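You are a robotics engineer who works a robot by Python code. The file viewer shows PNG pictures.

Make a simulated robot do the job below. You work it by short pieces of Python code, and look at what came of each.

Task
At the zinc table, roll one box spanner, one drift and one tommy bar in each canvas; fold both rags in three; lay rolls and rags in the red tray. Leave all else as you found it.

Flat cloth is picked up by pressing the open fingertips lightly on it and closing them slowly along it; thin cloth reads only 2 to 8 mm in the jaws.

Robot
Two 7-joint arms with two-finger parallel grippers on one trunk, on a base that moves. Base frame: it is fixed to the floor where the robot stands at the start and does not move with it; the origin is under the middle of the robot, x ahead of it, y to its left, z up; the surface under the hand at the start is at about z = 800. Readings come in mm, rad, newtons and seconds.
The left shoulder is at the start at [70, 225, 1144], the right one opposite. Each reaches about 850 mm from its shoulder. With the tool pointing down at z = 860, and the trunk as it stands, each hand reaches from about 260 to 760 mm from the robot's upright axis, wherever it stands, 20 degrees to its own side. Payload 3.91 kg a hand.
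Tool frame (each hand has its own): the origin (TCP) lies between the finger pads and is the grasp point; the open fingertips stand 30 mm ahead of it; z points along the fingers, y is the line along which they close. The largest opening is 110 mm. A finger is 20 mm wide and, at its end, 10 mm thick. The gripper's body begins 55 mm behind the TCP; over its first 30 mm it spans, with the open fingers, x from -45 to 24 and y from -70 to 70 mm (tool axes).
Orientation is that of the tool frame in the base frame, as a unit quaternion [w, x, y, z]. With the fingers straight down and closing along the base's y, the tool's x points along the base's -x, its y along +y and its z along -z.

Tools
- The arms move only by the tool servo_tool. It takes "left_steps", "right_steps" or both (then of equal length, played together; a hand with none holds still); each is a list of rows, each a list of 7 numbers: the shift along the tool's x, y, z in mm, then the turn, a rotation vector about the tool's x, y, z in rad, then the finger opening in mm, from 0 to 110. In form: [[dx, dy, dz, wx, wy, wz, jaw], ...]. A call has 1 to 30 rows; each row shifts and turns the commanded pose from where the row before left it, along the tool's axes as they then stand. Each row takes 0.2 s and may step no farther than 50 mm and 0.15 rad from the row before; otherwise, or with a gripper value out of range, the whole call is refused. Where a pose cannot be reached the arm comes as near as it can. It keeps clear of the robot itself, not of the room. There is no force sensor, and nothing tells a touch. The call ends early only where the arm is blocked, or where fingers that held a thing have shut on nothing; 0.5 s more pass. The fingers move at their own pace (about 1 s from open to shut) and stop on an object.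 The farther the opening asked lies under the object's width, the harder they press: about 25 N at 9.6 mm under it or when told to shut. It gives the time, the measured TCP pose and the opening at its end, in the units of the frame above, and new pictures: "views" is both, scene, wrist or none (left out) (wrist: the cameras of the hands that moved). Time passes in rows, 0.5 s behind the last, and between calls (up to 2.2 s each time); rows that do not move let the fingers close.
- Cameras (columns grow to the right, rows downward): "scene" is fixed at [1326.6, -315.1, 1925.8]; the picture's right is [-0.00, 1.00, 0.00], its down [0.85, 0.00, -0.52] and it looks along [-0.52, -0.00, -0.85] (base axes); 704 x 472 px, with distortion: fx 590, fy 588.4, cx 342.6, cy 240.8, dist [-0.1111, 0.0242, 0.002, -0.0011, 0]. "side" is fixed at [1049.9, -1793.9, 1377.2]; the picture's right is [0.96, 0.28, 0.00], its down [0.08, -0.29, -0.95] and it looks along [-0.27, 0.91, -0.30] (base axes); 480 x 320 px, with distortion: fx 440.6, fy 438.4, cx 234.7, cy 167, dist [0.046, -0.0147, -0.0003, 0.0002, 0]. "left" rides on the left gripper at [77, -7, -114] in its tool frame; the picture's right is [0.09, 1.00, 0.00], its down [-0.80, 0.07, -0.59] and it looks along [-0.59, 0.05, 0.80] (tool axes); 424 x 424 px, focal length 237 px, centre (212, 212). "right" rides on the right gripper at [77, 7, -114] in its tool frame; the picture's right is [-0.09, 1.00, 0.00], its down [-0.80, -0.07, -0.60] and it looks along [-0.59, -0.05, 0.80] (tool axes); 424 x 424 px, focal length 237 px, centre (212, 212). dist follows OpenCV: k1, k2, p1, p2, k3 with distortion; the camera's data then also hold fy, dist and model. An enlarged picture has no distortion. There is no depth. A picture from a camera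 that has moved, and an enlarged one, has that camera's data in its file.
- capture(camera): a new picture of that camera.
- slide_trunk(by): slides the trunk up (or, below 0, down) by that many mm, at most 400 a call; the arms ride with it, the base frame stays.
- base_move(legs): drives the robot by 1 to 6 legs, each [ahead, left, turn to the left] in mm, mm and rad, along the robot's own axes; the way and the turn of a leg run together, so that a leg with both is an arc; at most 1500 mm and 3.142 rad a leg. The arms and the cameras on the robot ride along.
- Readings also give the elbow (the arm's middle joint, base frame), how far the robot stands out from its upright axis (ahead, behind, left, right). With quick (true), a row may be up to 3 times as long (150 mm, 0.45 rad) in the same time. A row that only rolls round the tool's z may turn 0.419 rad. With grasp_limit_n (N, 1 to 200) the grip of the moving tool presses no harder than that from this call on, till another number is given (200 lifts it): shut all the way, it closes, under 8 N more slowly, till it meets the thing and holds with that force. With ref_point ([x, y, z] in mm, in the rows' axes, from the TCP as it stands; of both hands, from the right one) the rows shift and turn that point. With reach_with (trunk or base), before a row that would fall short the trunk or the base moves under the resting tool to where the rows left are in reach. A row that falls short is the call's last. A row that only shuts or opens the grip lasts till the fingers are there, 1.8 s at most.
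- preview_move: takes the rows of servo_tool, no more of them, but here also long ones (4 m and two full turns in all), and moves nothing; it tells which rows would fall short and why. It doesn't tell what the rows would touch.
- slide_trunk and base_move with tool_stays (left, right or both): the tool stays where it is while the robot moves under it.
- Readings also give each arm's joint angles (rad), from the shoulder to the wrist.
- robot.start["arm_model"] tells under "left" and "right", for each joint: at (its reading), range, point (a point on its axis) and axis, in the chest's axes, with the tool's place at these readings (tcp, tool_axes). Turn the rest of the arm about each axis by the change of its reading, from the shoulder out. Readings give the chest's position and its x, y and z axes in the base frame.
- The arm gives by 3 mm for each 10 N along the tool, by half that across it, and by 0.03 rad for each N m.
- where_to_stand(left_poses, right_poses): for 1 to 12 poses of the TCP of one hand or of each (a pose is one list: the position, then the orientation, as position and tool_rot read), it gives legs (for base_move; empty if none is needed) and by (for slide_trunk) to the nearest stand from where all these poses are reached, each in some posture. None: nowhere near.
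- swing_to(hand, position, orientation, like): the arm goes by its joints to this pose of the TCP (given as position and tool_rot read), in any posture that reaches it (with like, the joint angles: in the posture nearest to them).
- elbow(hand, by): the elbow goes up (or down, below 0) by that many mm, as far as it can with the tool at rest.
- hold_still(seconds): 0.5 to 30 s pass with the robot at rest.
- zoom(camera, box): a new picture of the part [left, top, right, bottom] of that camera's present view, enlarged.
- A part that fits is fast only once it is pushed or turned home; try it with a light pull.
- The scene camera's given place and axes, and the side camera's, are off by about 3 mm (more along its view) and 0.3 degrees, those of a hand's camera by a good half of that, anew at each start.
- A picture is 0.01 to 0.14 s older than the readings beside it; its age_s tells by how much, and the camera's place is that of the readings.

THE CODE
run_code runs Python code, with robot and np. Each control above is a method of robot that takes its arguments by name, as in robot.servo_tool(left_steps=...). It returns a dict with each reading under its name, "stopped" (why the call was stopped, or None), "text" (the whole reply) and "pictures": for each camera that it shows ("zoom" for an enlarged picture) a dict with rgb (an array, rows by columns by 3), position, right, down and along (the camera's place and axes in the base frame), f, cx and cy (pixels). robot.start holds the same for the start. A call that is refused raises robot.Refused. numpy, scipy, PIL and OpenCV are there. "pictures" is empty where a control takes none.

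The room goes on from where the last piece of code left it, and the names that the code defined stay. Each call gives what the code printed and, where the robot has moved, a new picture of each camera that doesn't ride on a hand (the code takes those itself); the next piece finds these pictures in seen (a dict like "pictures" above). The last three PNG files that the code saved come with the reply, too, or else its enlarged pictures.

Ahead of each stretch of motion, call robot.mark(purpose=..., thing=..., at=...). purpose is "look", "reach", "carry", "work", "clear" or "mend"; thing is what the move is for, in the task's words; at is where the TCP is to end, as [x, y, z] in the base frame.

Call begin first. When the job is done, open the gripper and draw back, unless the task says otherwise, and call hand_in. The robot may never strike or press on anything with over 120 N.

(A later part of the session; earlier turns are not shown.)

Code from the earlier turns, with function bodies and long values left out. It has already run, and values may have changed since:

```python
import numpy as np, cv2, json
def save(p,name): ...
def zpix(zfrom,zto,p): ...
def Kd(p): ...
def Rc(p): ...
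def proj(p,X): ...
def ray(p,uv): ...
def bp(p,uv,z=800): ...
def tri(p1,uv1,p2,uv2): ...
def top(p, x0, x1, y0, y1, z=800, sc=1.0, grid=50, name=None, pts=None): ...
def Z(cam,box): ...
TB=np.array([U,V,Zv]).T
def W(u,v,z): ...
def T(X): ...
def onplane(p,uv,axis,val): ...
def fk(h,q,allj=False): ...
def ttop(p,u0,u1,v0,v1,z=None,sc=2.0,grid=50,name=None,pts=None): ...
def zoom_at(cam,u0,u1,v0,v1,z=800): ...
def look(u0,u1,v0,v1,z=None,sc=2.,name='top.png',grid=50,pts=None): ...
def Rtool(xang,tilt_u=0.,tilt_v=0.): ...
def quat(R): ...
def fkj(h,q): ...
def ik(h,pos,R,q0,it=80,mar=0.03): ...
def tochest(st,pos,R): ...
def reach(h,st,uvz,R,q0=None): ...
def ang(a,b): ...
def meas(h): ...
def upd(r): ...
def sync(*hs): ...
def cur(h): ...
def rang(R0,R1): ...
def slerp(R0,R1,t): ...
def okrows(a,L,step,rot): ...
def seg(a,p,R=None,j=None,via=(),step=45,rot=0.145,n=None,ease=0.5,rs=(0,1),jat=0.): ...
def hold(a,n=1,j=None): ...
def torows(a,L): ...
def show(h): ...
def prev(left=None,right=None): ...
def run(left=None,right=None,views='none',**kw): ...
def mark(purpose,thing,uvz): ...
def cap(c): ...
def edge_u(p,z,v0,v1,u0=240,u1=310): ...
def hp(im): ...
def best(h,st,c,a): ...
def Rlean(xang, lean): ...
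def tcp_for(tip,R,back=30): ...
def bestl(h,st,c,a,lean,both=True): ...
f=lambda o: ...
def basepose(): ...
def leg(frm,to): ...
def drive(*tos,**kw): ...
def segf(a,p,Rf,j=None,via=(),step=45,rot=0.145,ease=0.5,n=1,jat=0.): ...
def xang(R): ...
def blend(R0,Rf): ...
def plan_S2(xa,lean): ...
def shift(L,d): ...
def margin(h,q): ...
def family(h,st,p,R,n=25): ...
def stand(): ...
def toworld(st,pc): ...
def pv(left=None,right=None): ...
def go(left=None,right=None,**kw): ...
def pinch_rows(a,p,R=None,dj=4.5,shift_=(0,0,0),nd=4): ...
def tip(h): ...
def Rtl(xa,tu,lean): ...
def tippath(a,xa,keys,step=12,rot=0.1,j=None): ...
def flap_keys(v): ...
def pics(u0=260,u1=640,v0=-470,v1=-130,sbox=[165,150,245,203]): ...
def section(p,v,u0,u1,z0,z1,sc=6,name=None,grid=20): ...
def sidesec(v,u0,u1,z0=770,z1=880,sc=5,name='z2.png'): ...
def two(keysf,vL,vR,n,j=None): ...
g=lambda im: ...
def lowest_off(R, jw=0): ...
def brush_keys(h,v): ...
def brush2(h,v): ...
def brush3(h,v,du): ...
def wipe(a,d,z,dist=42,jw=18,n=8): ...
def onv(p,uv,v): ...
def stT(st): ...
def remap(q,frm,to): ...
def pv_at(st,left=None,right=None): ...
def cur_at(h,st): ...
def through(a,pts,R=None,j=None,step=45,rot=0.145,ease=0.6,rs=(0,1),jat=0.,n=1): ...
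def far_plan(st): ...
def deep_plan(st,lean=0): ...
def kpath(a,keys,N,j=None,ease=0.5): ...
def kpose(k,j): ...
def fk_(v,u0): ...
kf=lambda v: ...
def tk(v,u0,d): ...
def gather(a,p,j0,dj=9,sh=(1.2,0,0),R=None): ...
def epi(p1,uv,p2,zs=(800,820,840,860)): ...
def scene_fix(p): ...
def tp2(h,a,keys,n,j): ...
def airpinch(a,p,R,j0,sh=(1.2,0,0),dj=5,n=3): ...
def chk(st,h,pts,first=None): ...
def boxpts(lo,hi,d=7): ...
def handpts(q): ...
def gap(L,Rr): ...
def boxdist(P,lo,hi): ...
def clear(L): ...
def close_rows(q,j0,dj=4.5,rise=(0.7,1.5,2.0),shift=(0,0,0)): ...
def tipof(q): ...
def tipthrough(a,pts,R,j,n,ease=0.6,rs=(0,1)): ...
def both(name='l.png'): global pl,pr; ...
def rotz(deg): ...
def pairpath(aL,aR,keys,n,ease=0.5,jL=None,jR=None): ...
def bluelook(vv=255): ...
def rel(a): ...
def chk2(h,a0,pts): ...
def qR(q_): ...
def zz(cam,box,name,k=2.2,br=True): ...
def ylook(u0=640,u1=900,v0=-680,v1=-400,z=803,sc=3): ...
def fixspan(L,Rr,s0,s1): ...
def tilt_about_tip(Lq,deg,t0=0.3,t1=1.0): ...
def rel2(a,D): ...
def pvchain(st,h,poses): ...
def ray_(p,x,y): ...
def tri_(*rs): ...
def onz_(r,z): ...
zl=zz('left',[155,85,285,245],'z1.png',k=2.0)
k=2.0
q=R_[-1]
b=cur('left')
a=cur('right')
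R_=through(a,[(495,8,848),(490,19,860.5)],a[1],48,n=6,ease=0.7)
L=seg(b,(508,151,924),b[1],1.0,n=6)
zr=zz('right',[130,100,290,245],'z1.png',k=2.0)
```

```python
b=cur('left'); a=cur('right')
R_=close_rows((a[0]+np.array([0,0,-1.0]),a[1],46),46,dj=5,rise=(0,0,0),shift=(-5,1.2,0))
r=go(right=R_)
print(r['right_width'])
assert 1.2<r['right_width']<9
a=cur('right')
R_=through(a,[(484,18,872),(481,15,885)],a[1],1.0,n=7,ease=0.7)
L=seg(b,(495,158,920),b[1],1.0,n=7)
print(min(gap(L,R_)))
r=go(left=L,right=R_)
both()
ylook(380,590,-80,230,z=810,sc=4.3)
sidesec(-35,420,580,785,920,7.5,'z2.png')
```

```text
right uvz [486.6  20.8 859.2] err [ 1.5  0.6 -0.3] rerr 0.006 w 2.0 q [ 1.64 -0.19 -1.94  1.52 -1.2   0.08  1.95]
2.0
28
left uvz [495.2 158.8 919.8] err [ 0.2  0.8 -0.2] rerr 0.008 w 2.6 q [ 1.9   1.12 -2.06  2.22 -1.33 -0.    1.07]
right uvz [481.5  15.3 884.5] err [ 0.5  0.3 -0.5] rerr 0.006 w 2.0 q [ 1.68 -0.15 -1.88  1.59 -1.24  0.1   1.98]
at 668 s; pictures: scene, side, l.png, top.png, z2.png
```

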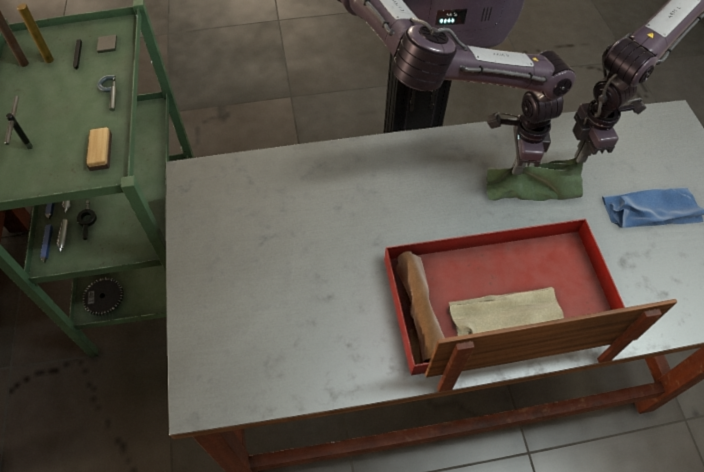

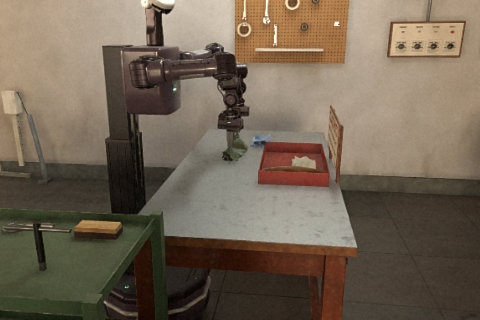

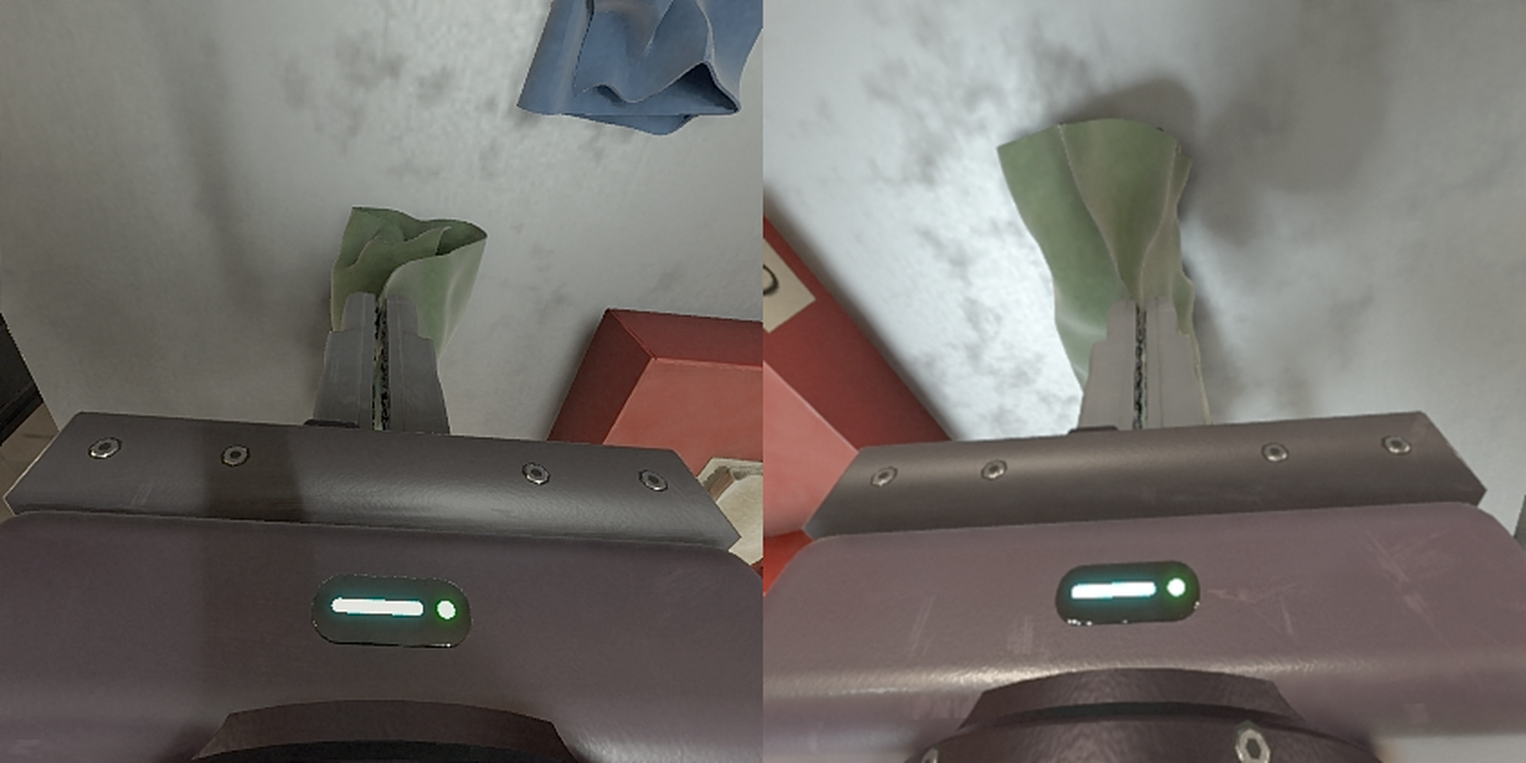

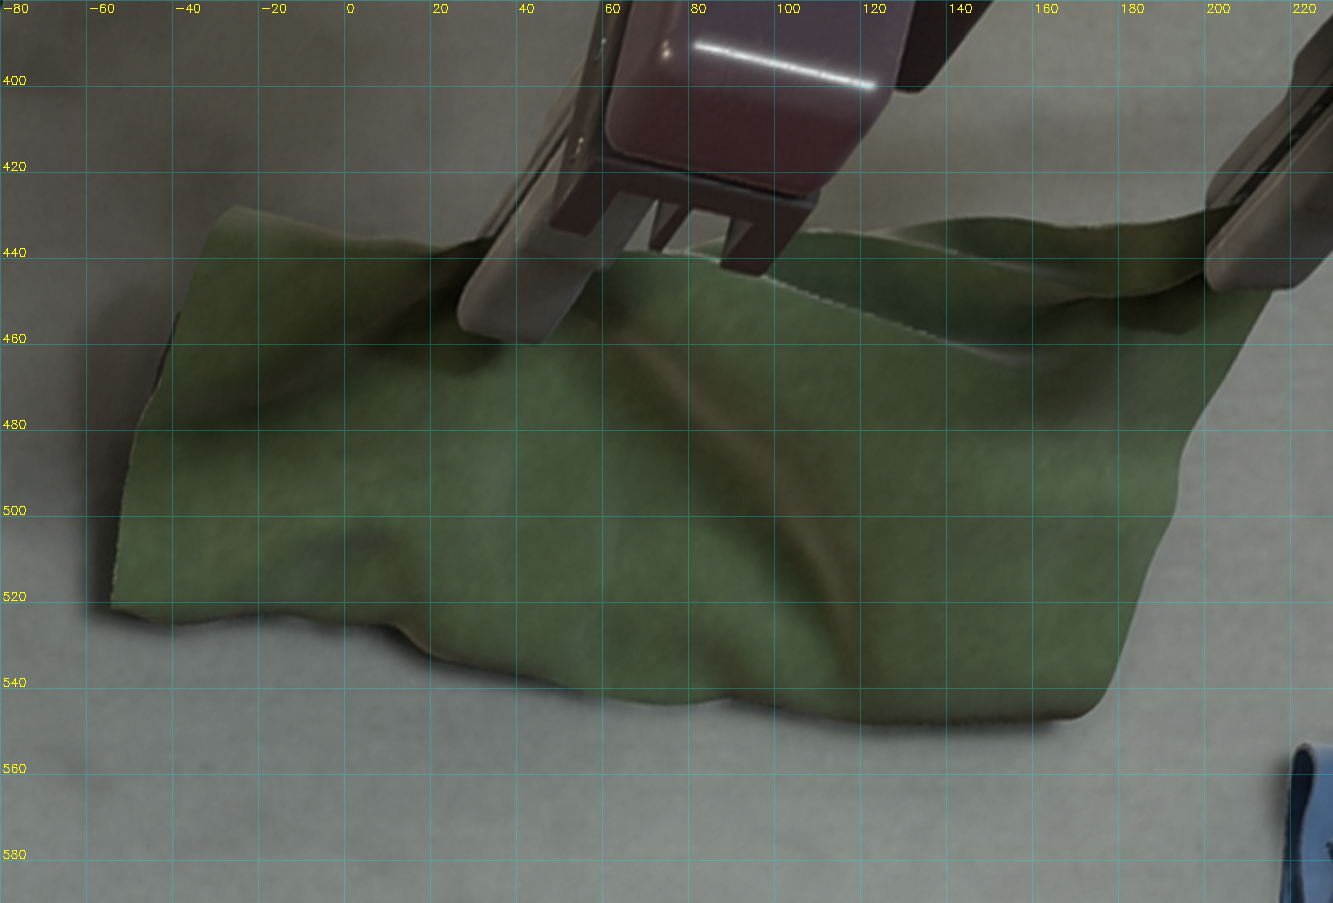

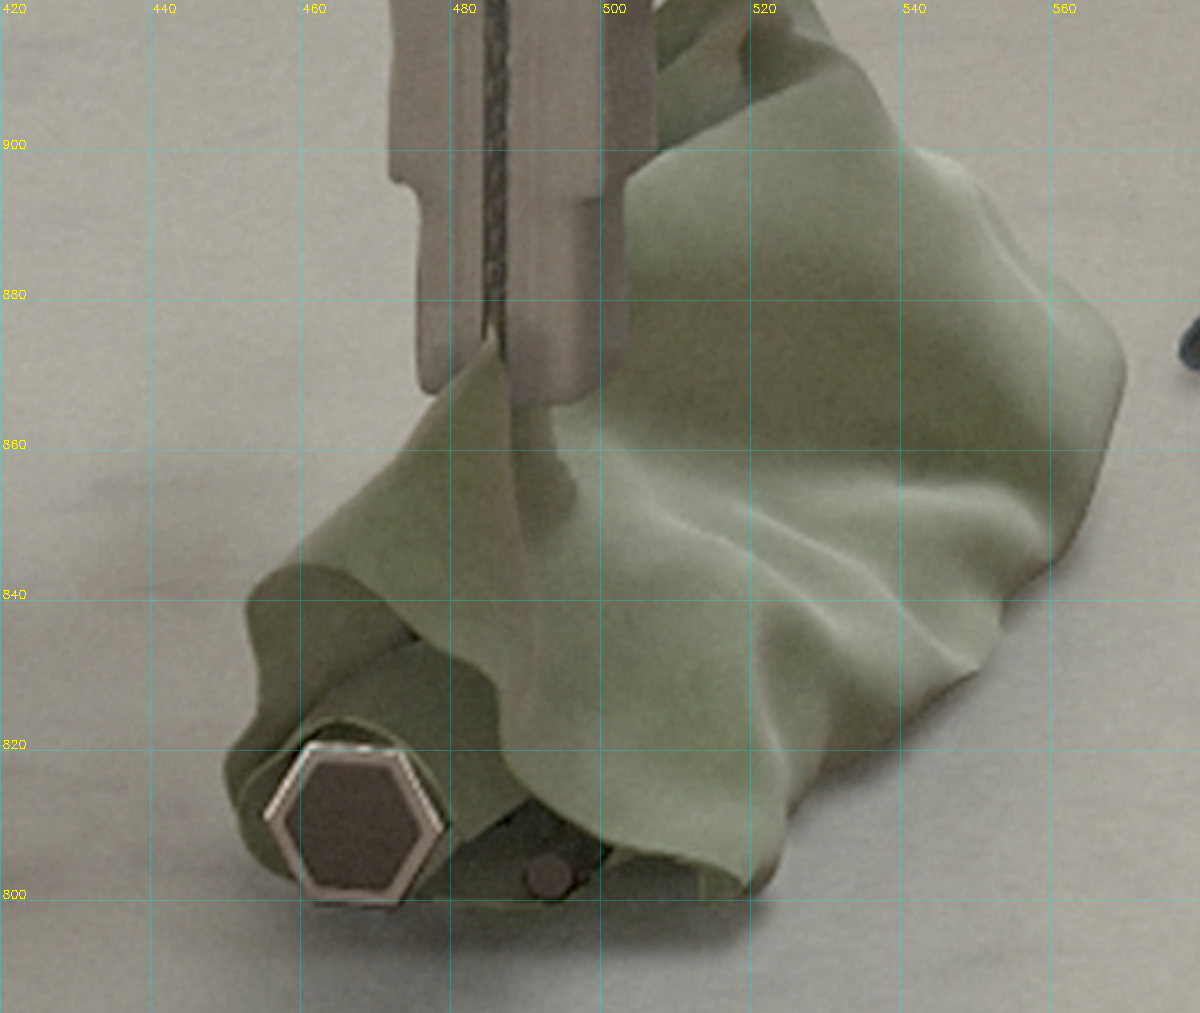

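```python
b=cur('left'); a=cur('right')
R_=through(a,[(474,15,898),(460,17,898)],a[1],1.0,n=8,ease=0.7)
L=through(b,[(486,164,919),(470,171,909)],b[1],1.0,n=8,ease=0.7)
print(min(gap(L,R_)))
r=go(left=L,right=R_)
zl=zz('left',[150,85,310,245],'z1.png',k=2.0)
ylook(380,590,-80,230,z=810,sc=4.3)
sidesec(-35,420,580,785,920,7.5,'z2.png')
```

```text
38
left uvz [469.5 171.5 909.1] err [-0.5  0.5  0.1] rerr 0.008 w 2.6 q [ 1.88  1.22 -2.08  2.29 -1.34 -0.06  1.05]
right uvz [461.1  17.9 897.8] err [ 1.1  0.9 -0.2] rerr 0.006 w 2.0 q [ 1.75 -0.17 -1.89  1.67 -1.2   0.14  2.08]
at 670 s; pictures: scene, side, z1.png, top.png, z2.png
```

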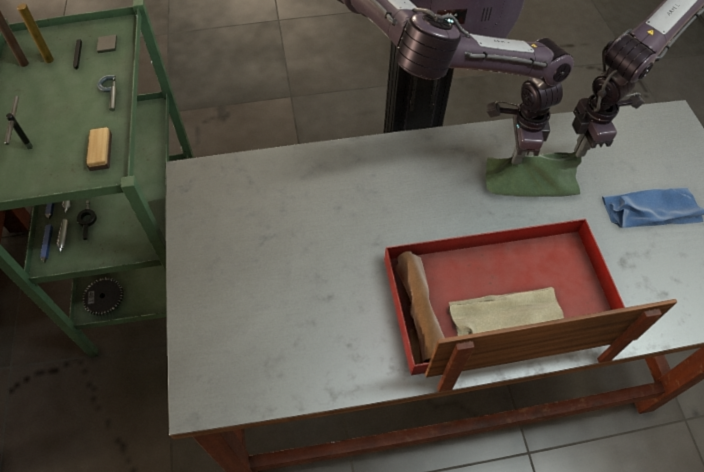

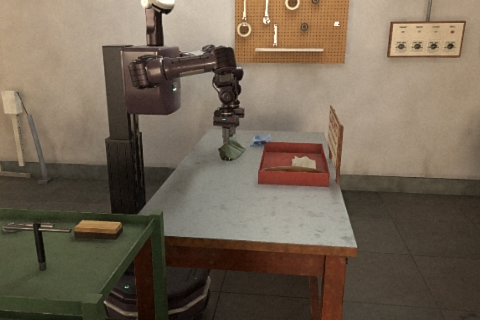

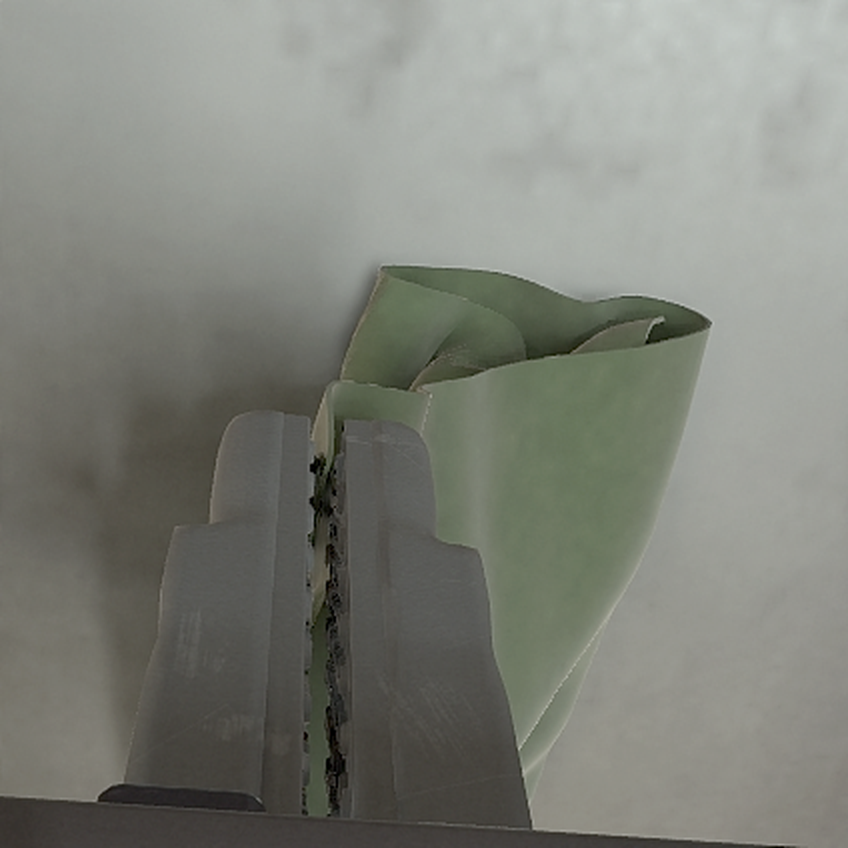

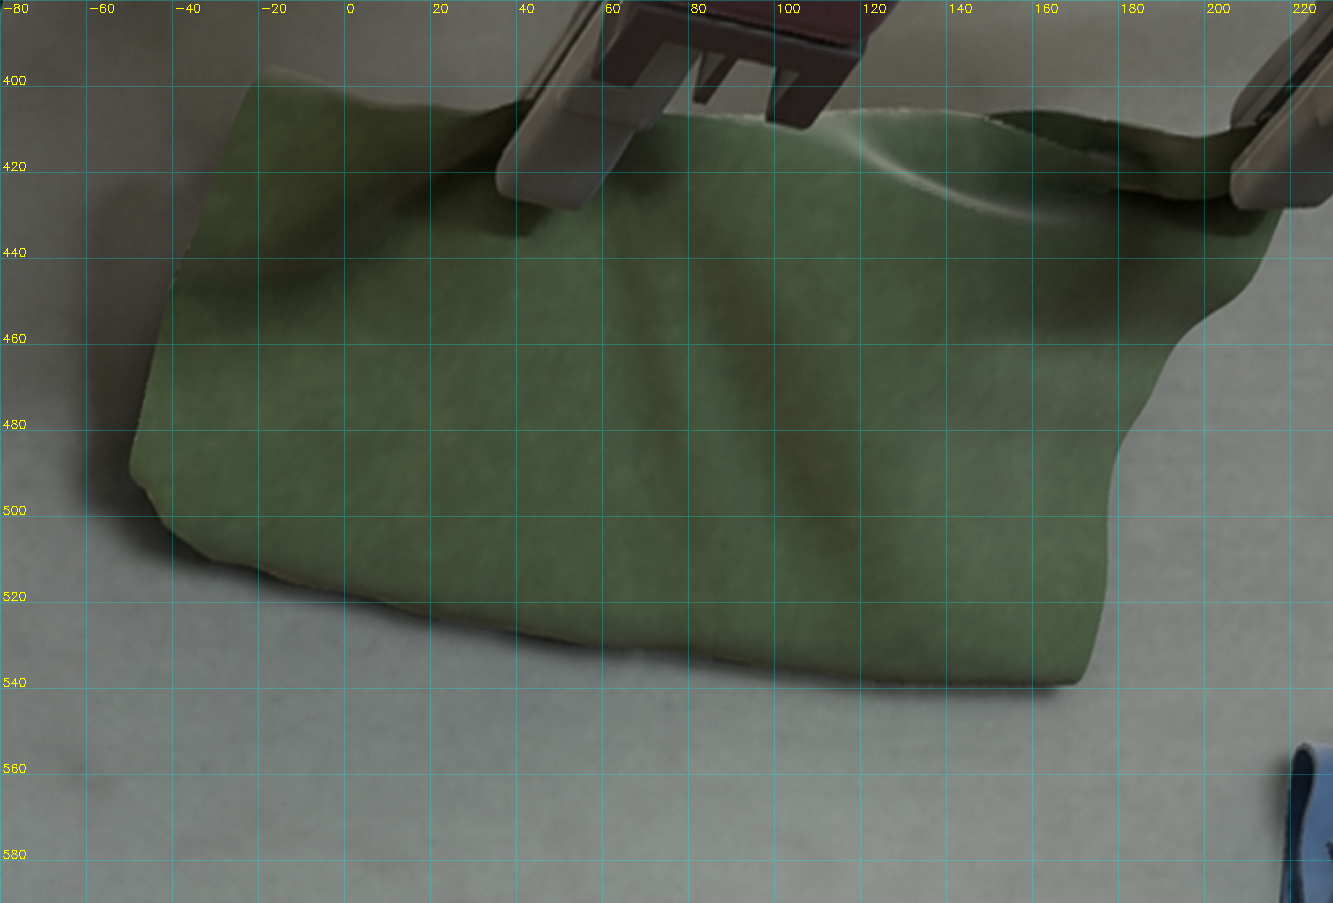

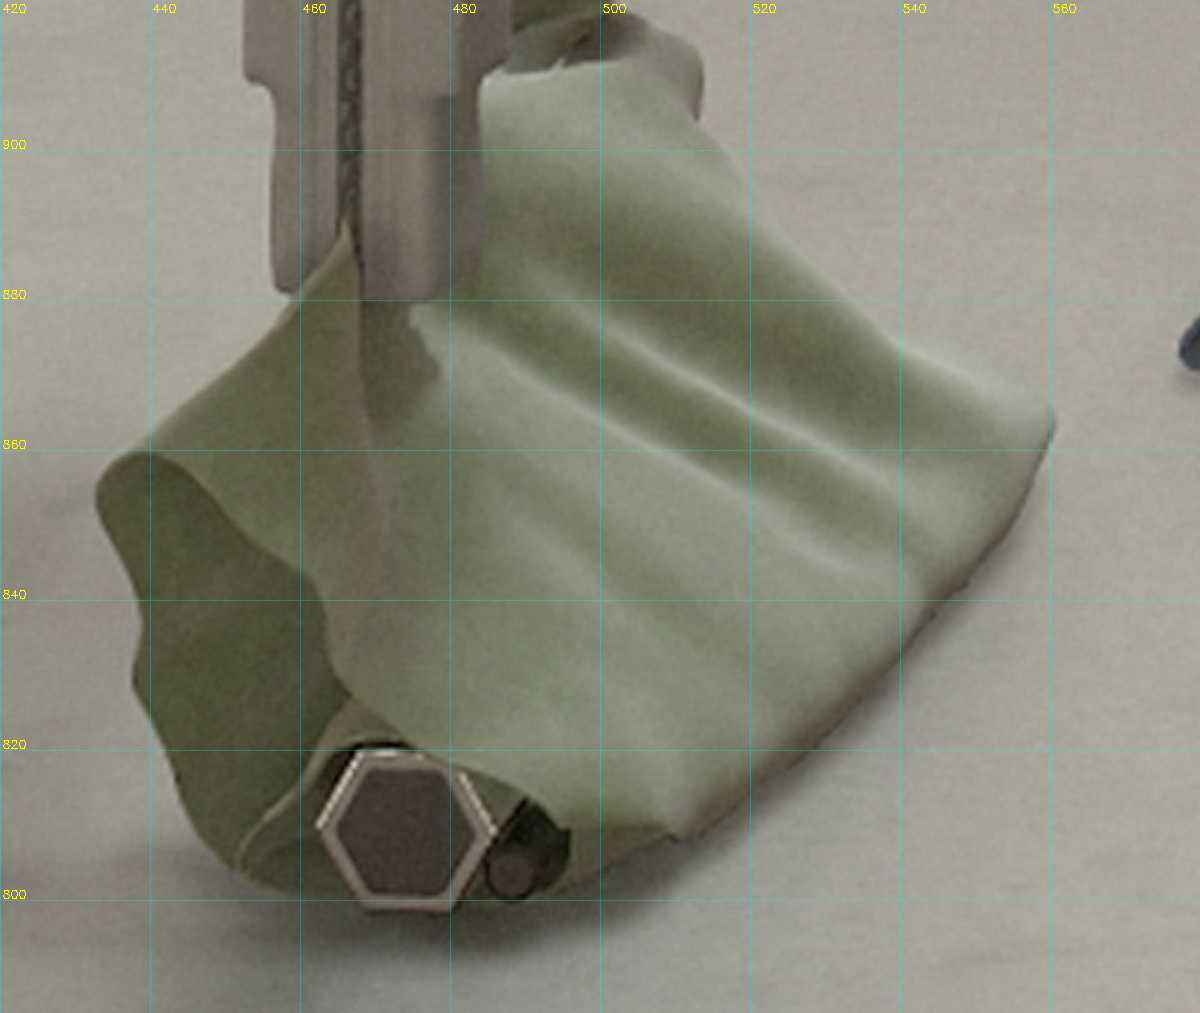

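```python
b=cur('left'); a=cur('right')
R_=through(a,[(448,19,878),(443,20,860),(446,20,843)],a[1],1.0,n=11,ease=0.7)
L=through(b,[(448,174,882),(440,176,857),(441,176,839)],b[1],1.0,n=11,ease=0.7)
print(min(gap(L,R_)))
r=go(left=L,right=R_)
both()
ylook(380,590,-80,230,z=810,sc=4.3)
sidesec(-35,400,560,785,900,8,'z2.png')
```

```text
48
left uvz [440.2 176.2 839.2] err [-0.8  0.2  0.2] rerr 0.008 w 2.6 q [ 1.67  1.24 -2.15  2.26 -1.17 -0.27  0.96]
right uvz [446.7  20.1 842.7] err [ 0.7  0.1 -0.3] rerr 0.006 w 2.0 q [ 1.64 -0.22 -1.99  1.62 -1.14  0.05  2.08]
at 672 s; pictures: scene, side, l.png, top.png, z2.png
```

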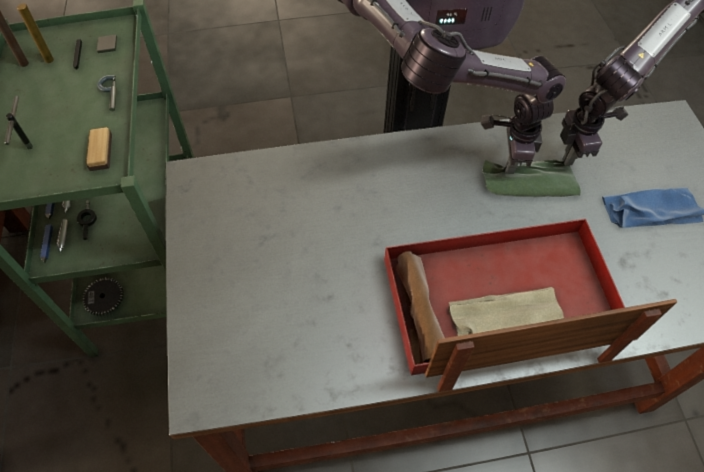

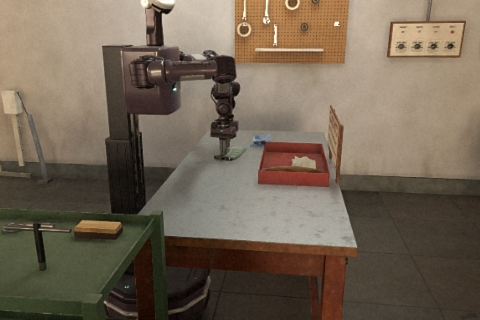

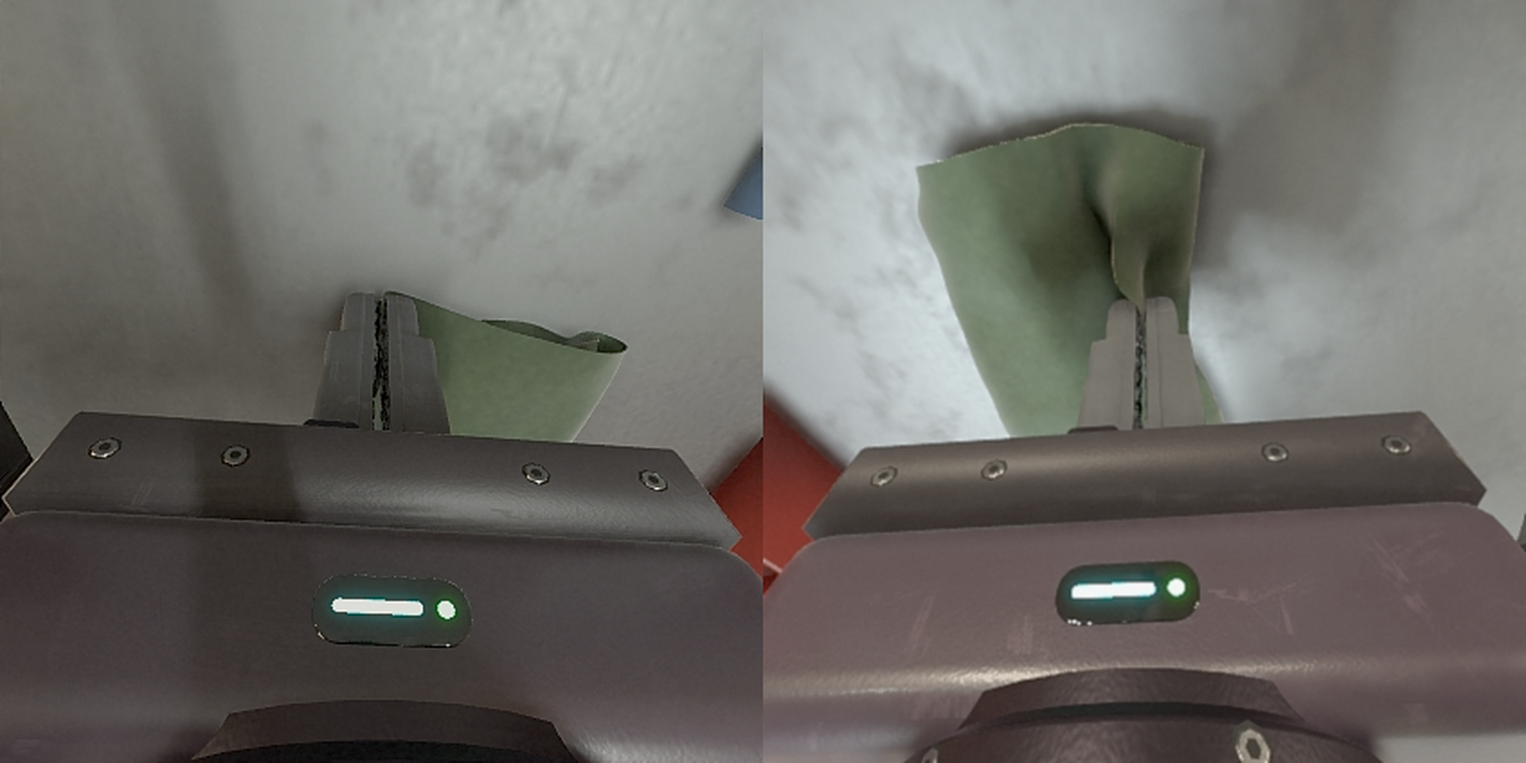

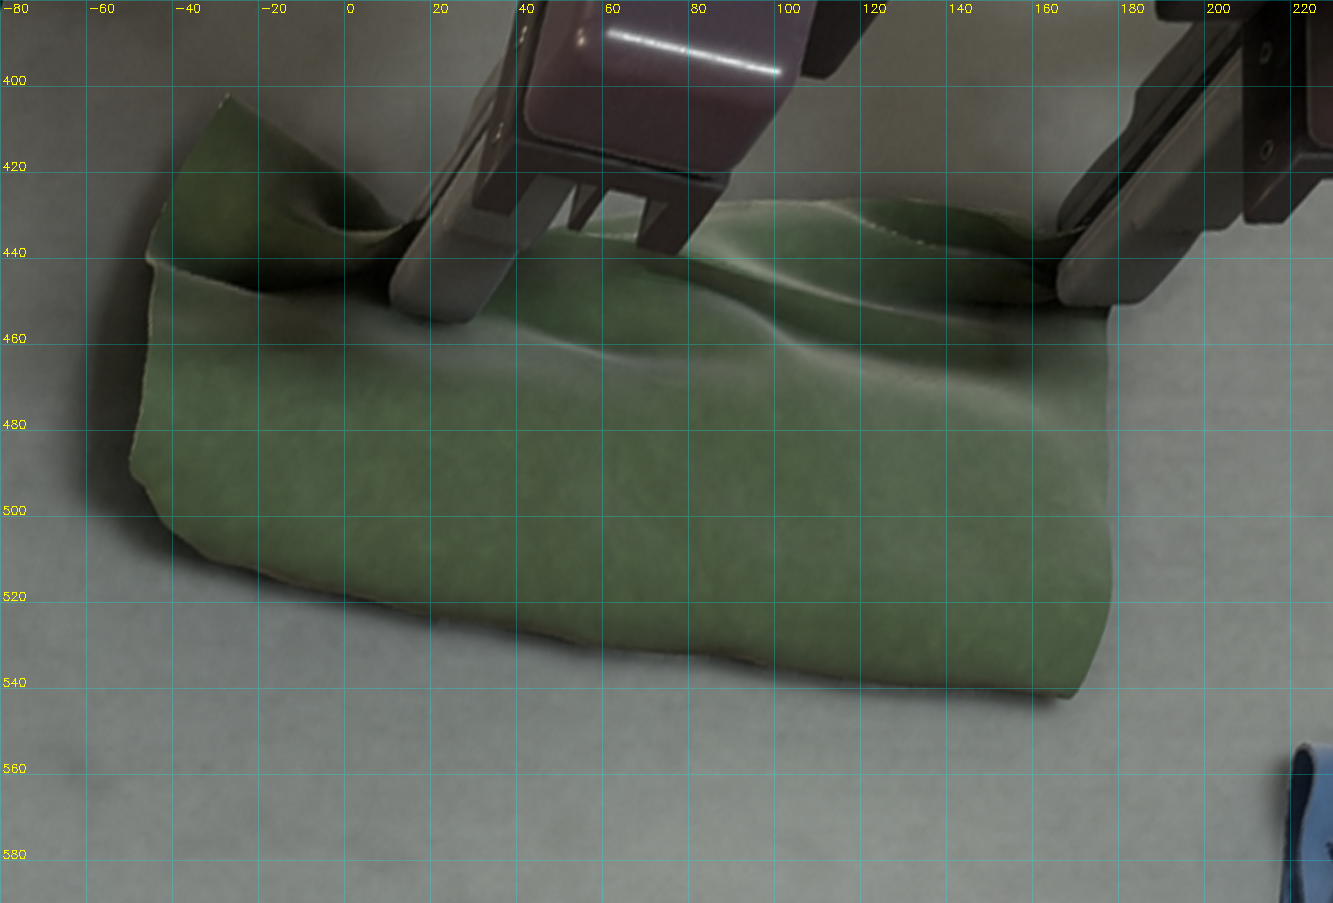

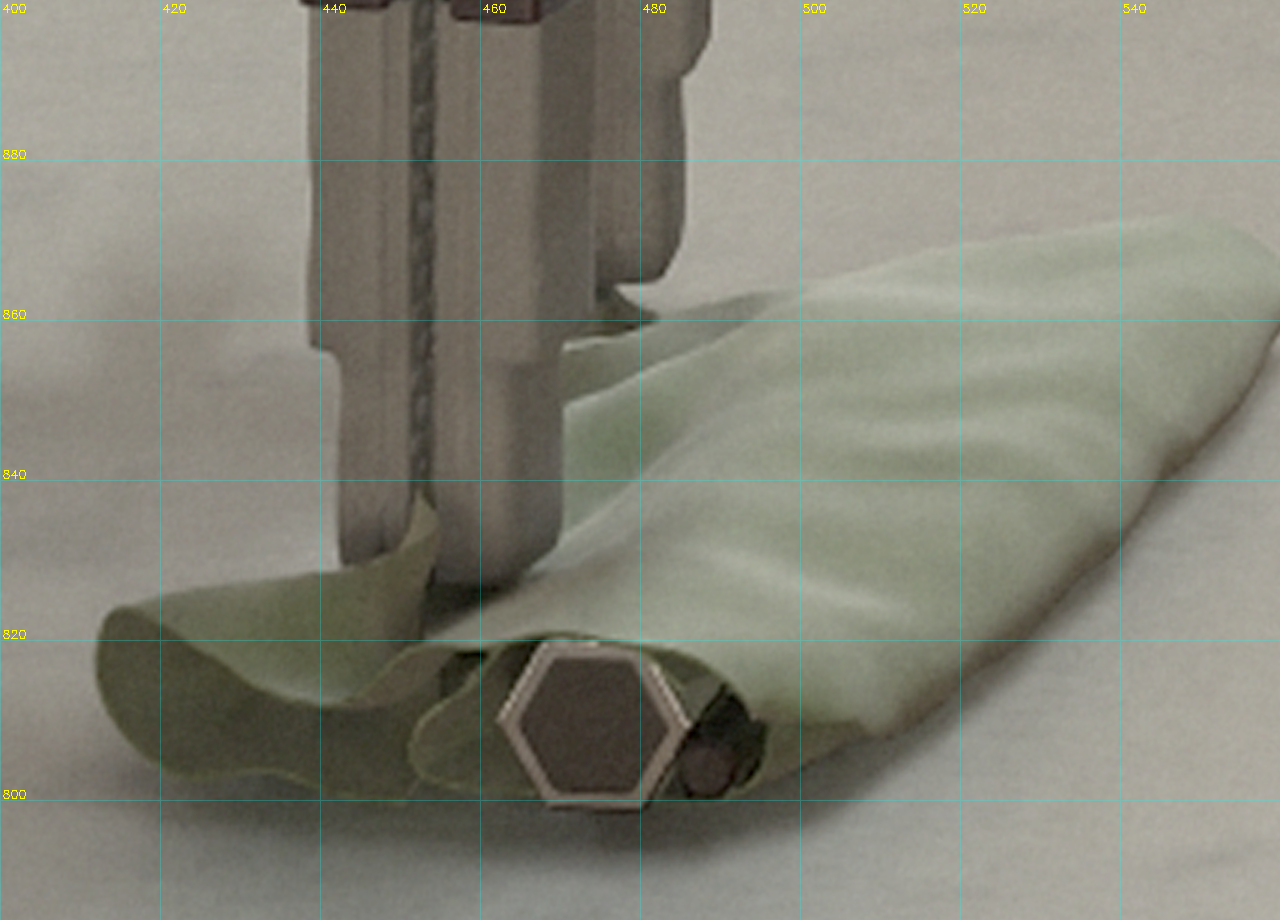

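```python
b=cur('left'); a=cur('right')
Rp=rotz(-10)@Rtool(0,0,68)
Rt_=TB.T@Rp; print(Rt_.round(2))
dd=np.array([np.cos(np.radians(80)),np.sin(np.radians(80)),0])
def lowtip(p): return np.array(p,float)-Rt_[:,1]*65-Rt_[:,2]*30
P0=np.array([478.5,-47,803.6])
pre=lowtip(P0-dd*16+[0,0,1.5]); print(pre)
Rr0=[(a[0],a[1],9.),(a[0]+[0,0,2],a[1],16.)]
Rr1=through(Rr0[-1],[(445,18,880),(455,-35,925),pre+[-3,-22,35],pre],Rp,110,n=16,ease=0.6,rs=(0.15,0.92),jat=0.35)
Rr_=Rr0+Rr1
print(len(Rr_),min(gap([b],Rr_)),clear(Rr_))
print([int(handpts(q)[:,2].min()) for q in Rr_])
push=[(lowtip(P0+dd*s),Rp,110.) for s in np.arange(-12,25,4)]
print(min(gap([b],push)))
print(pv(None,Rr_+push)[:600])
```

```text
[[ 0.98 -0.07  0.16]
 [-0.17 -0.37  0.91]
 [ 0.   -0.93 -0.37]]
[475.11974945 -66.17035346 876.60514835]
20 50 {'sign': 359, 'near': 78, 'far': 341, 'lw': 142, 'rw': 132}
[813, 815, 820, 828, 837, 847, 857, 866, 859, 863, 863, 859, 854, 848, 842, 830, 819, 812, 806, 802]
103
every row is in reach
at 672 s; pictures: scene, side
```

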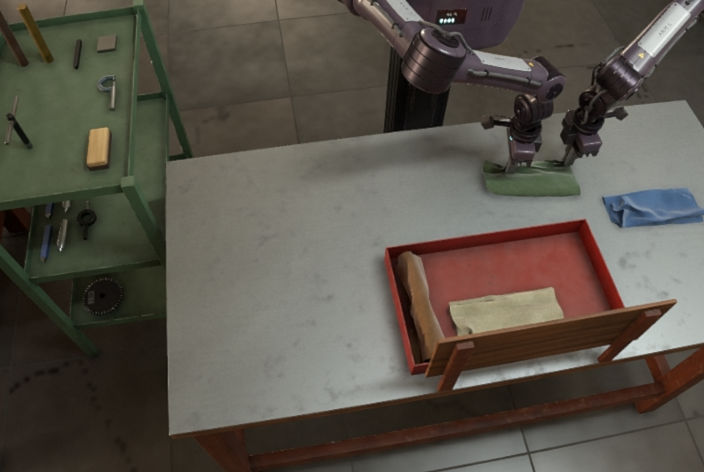

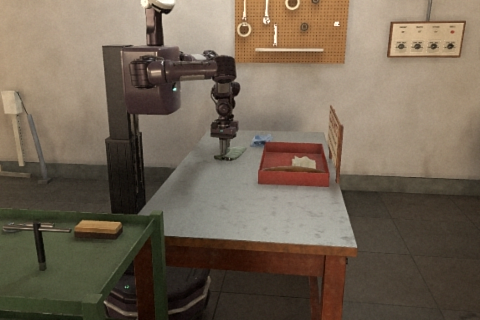

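```python
print([int(boxdist(handpts(q),(405,-49,790),(545,180,825))) for q in Rr_])
assert min(boxdist(handpts(q),(405,-49,790),(545,180,825)) for q in Rr_[6:])>5
mark('mend','box spanner and tommy bar',push[-1][0])
r=go(right=Rr_)
zr=zz('right',[0,60,424,330],'z1.png',k=2.4)
ylook(400,580,-130,60,z=806,sc=5.5)
sidesec(-45,400,560,785,900,8,'z2.png')
```

```text
[0, 0, 0, 3, 12, 22, 32, 41, 35, 38, 38, 36, 36, 38, 43, 38, 27, 18, 12, 8]
right uvz [475.6 -65.8 875.8] err [ 0.5  0.4 -0.8] rerr 0.003 w 110.0 q [ 1.29  0.84 -2.21  2.07  0.22  0.05 -0.61]
at 677 s; pictures: scene, side, z1.png, top.png, z2.png
```

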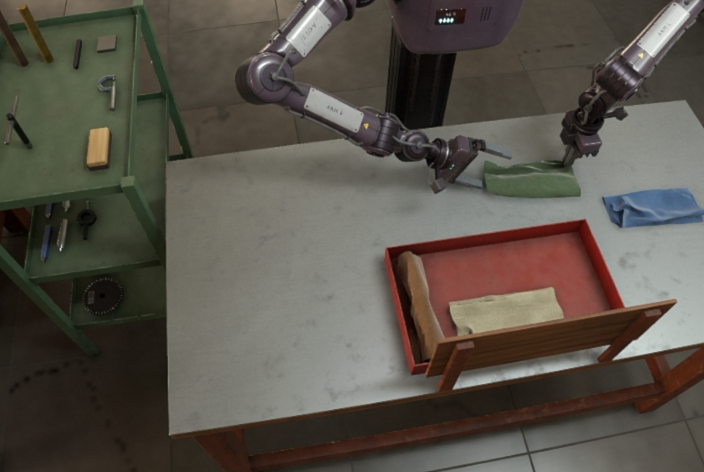

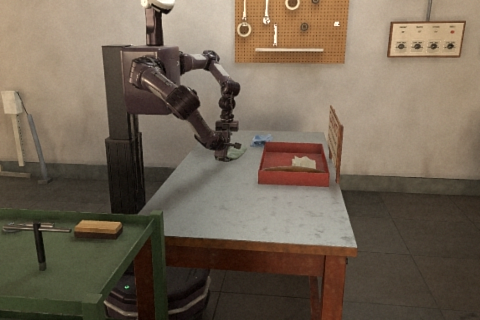

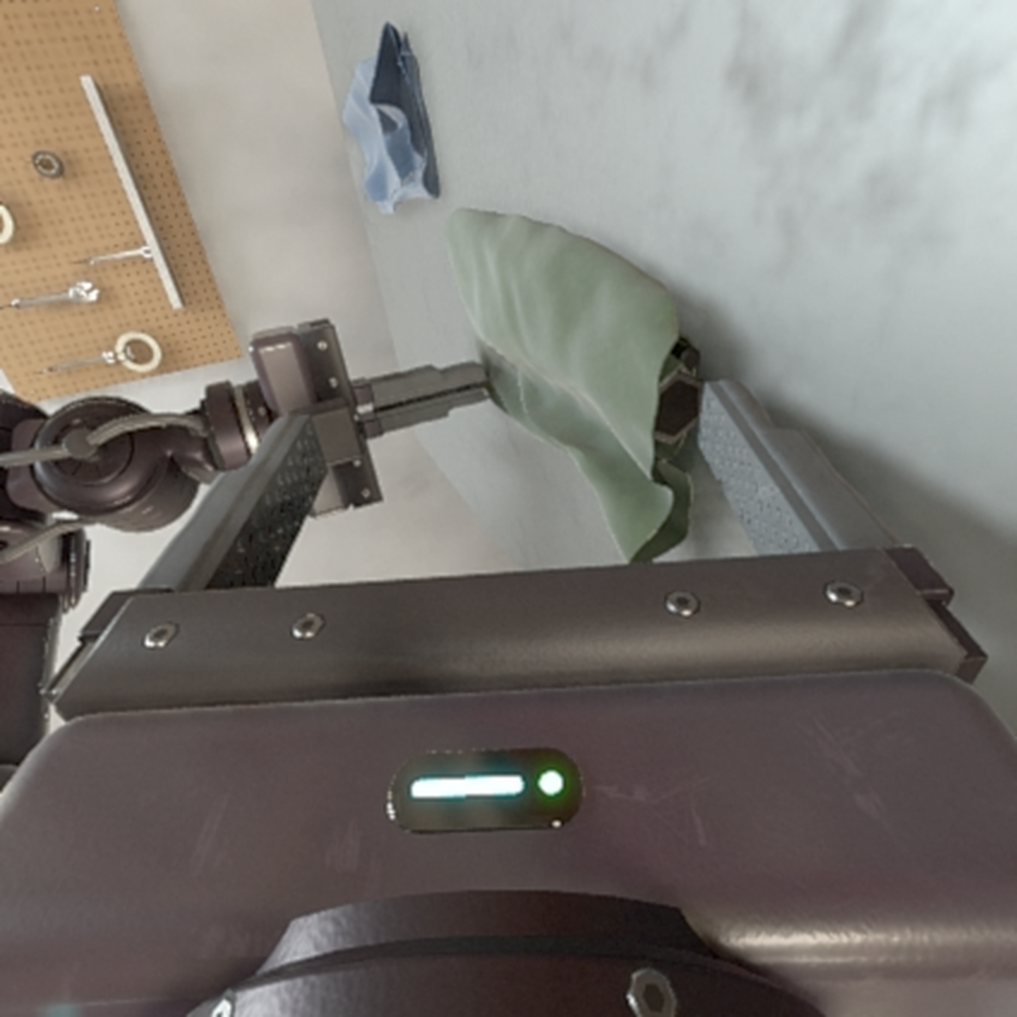

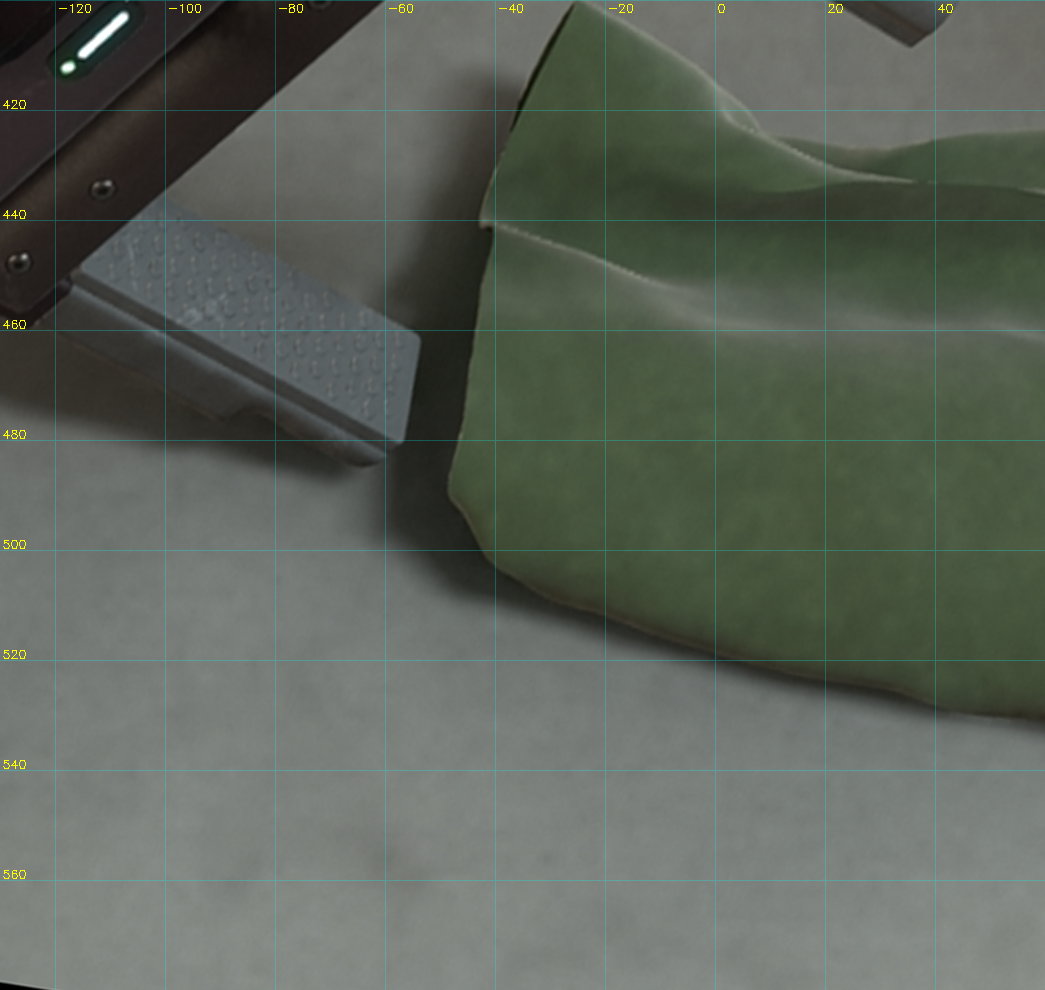

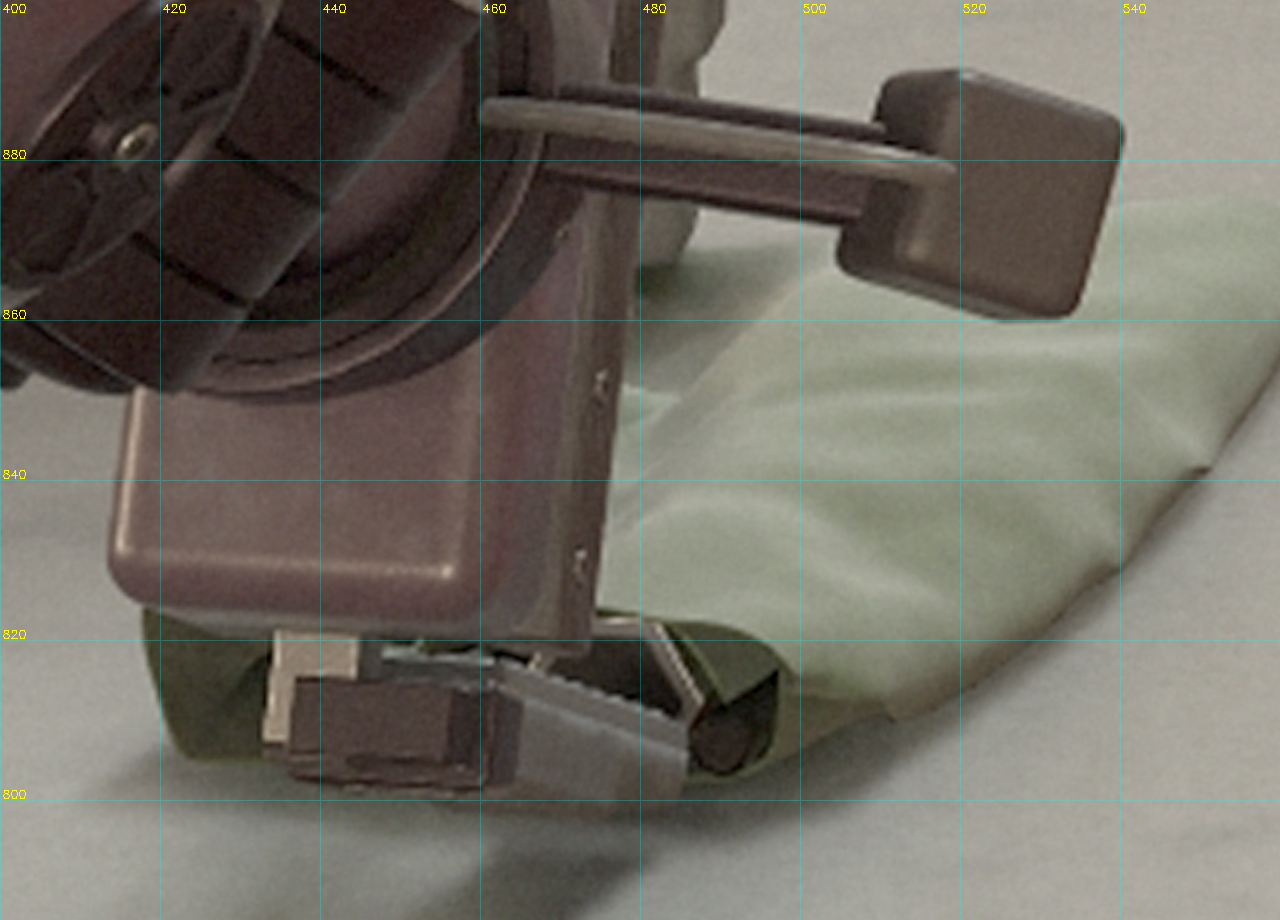

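```python
push=[(lowtip(P0+dd*s+[0,0,1.3]),Rp,110.) for s in (-11,-6,-2,2,6,10,14,18,22,25)]
r=go(right=push)
zr=zz('right',[170,70,370,270],'z1.png',k=2.2)
ylook(400,580,-110,200,z=806,sc=4.2)
zl=zz('left',[200,130,380,245],'z3.png',k=2.0)
```

```text
right uvz [483.  -25.5 875.9] err [ 0.8  0.3 -0.5] rerr 0.007 w 109.9 q [ 1.22  0.74 -2.09  2.02  0.17 -0.02 -0.58]
at 680 s; pictures: scene, side, z1.png, top.png, z3.png
```

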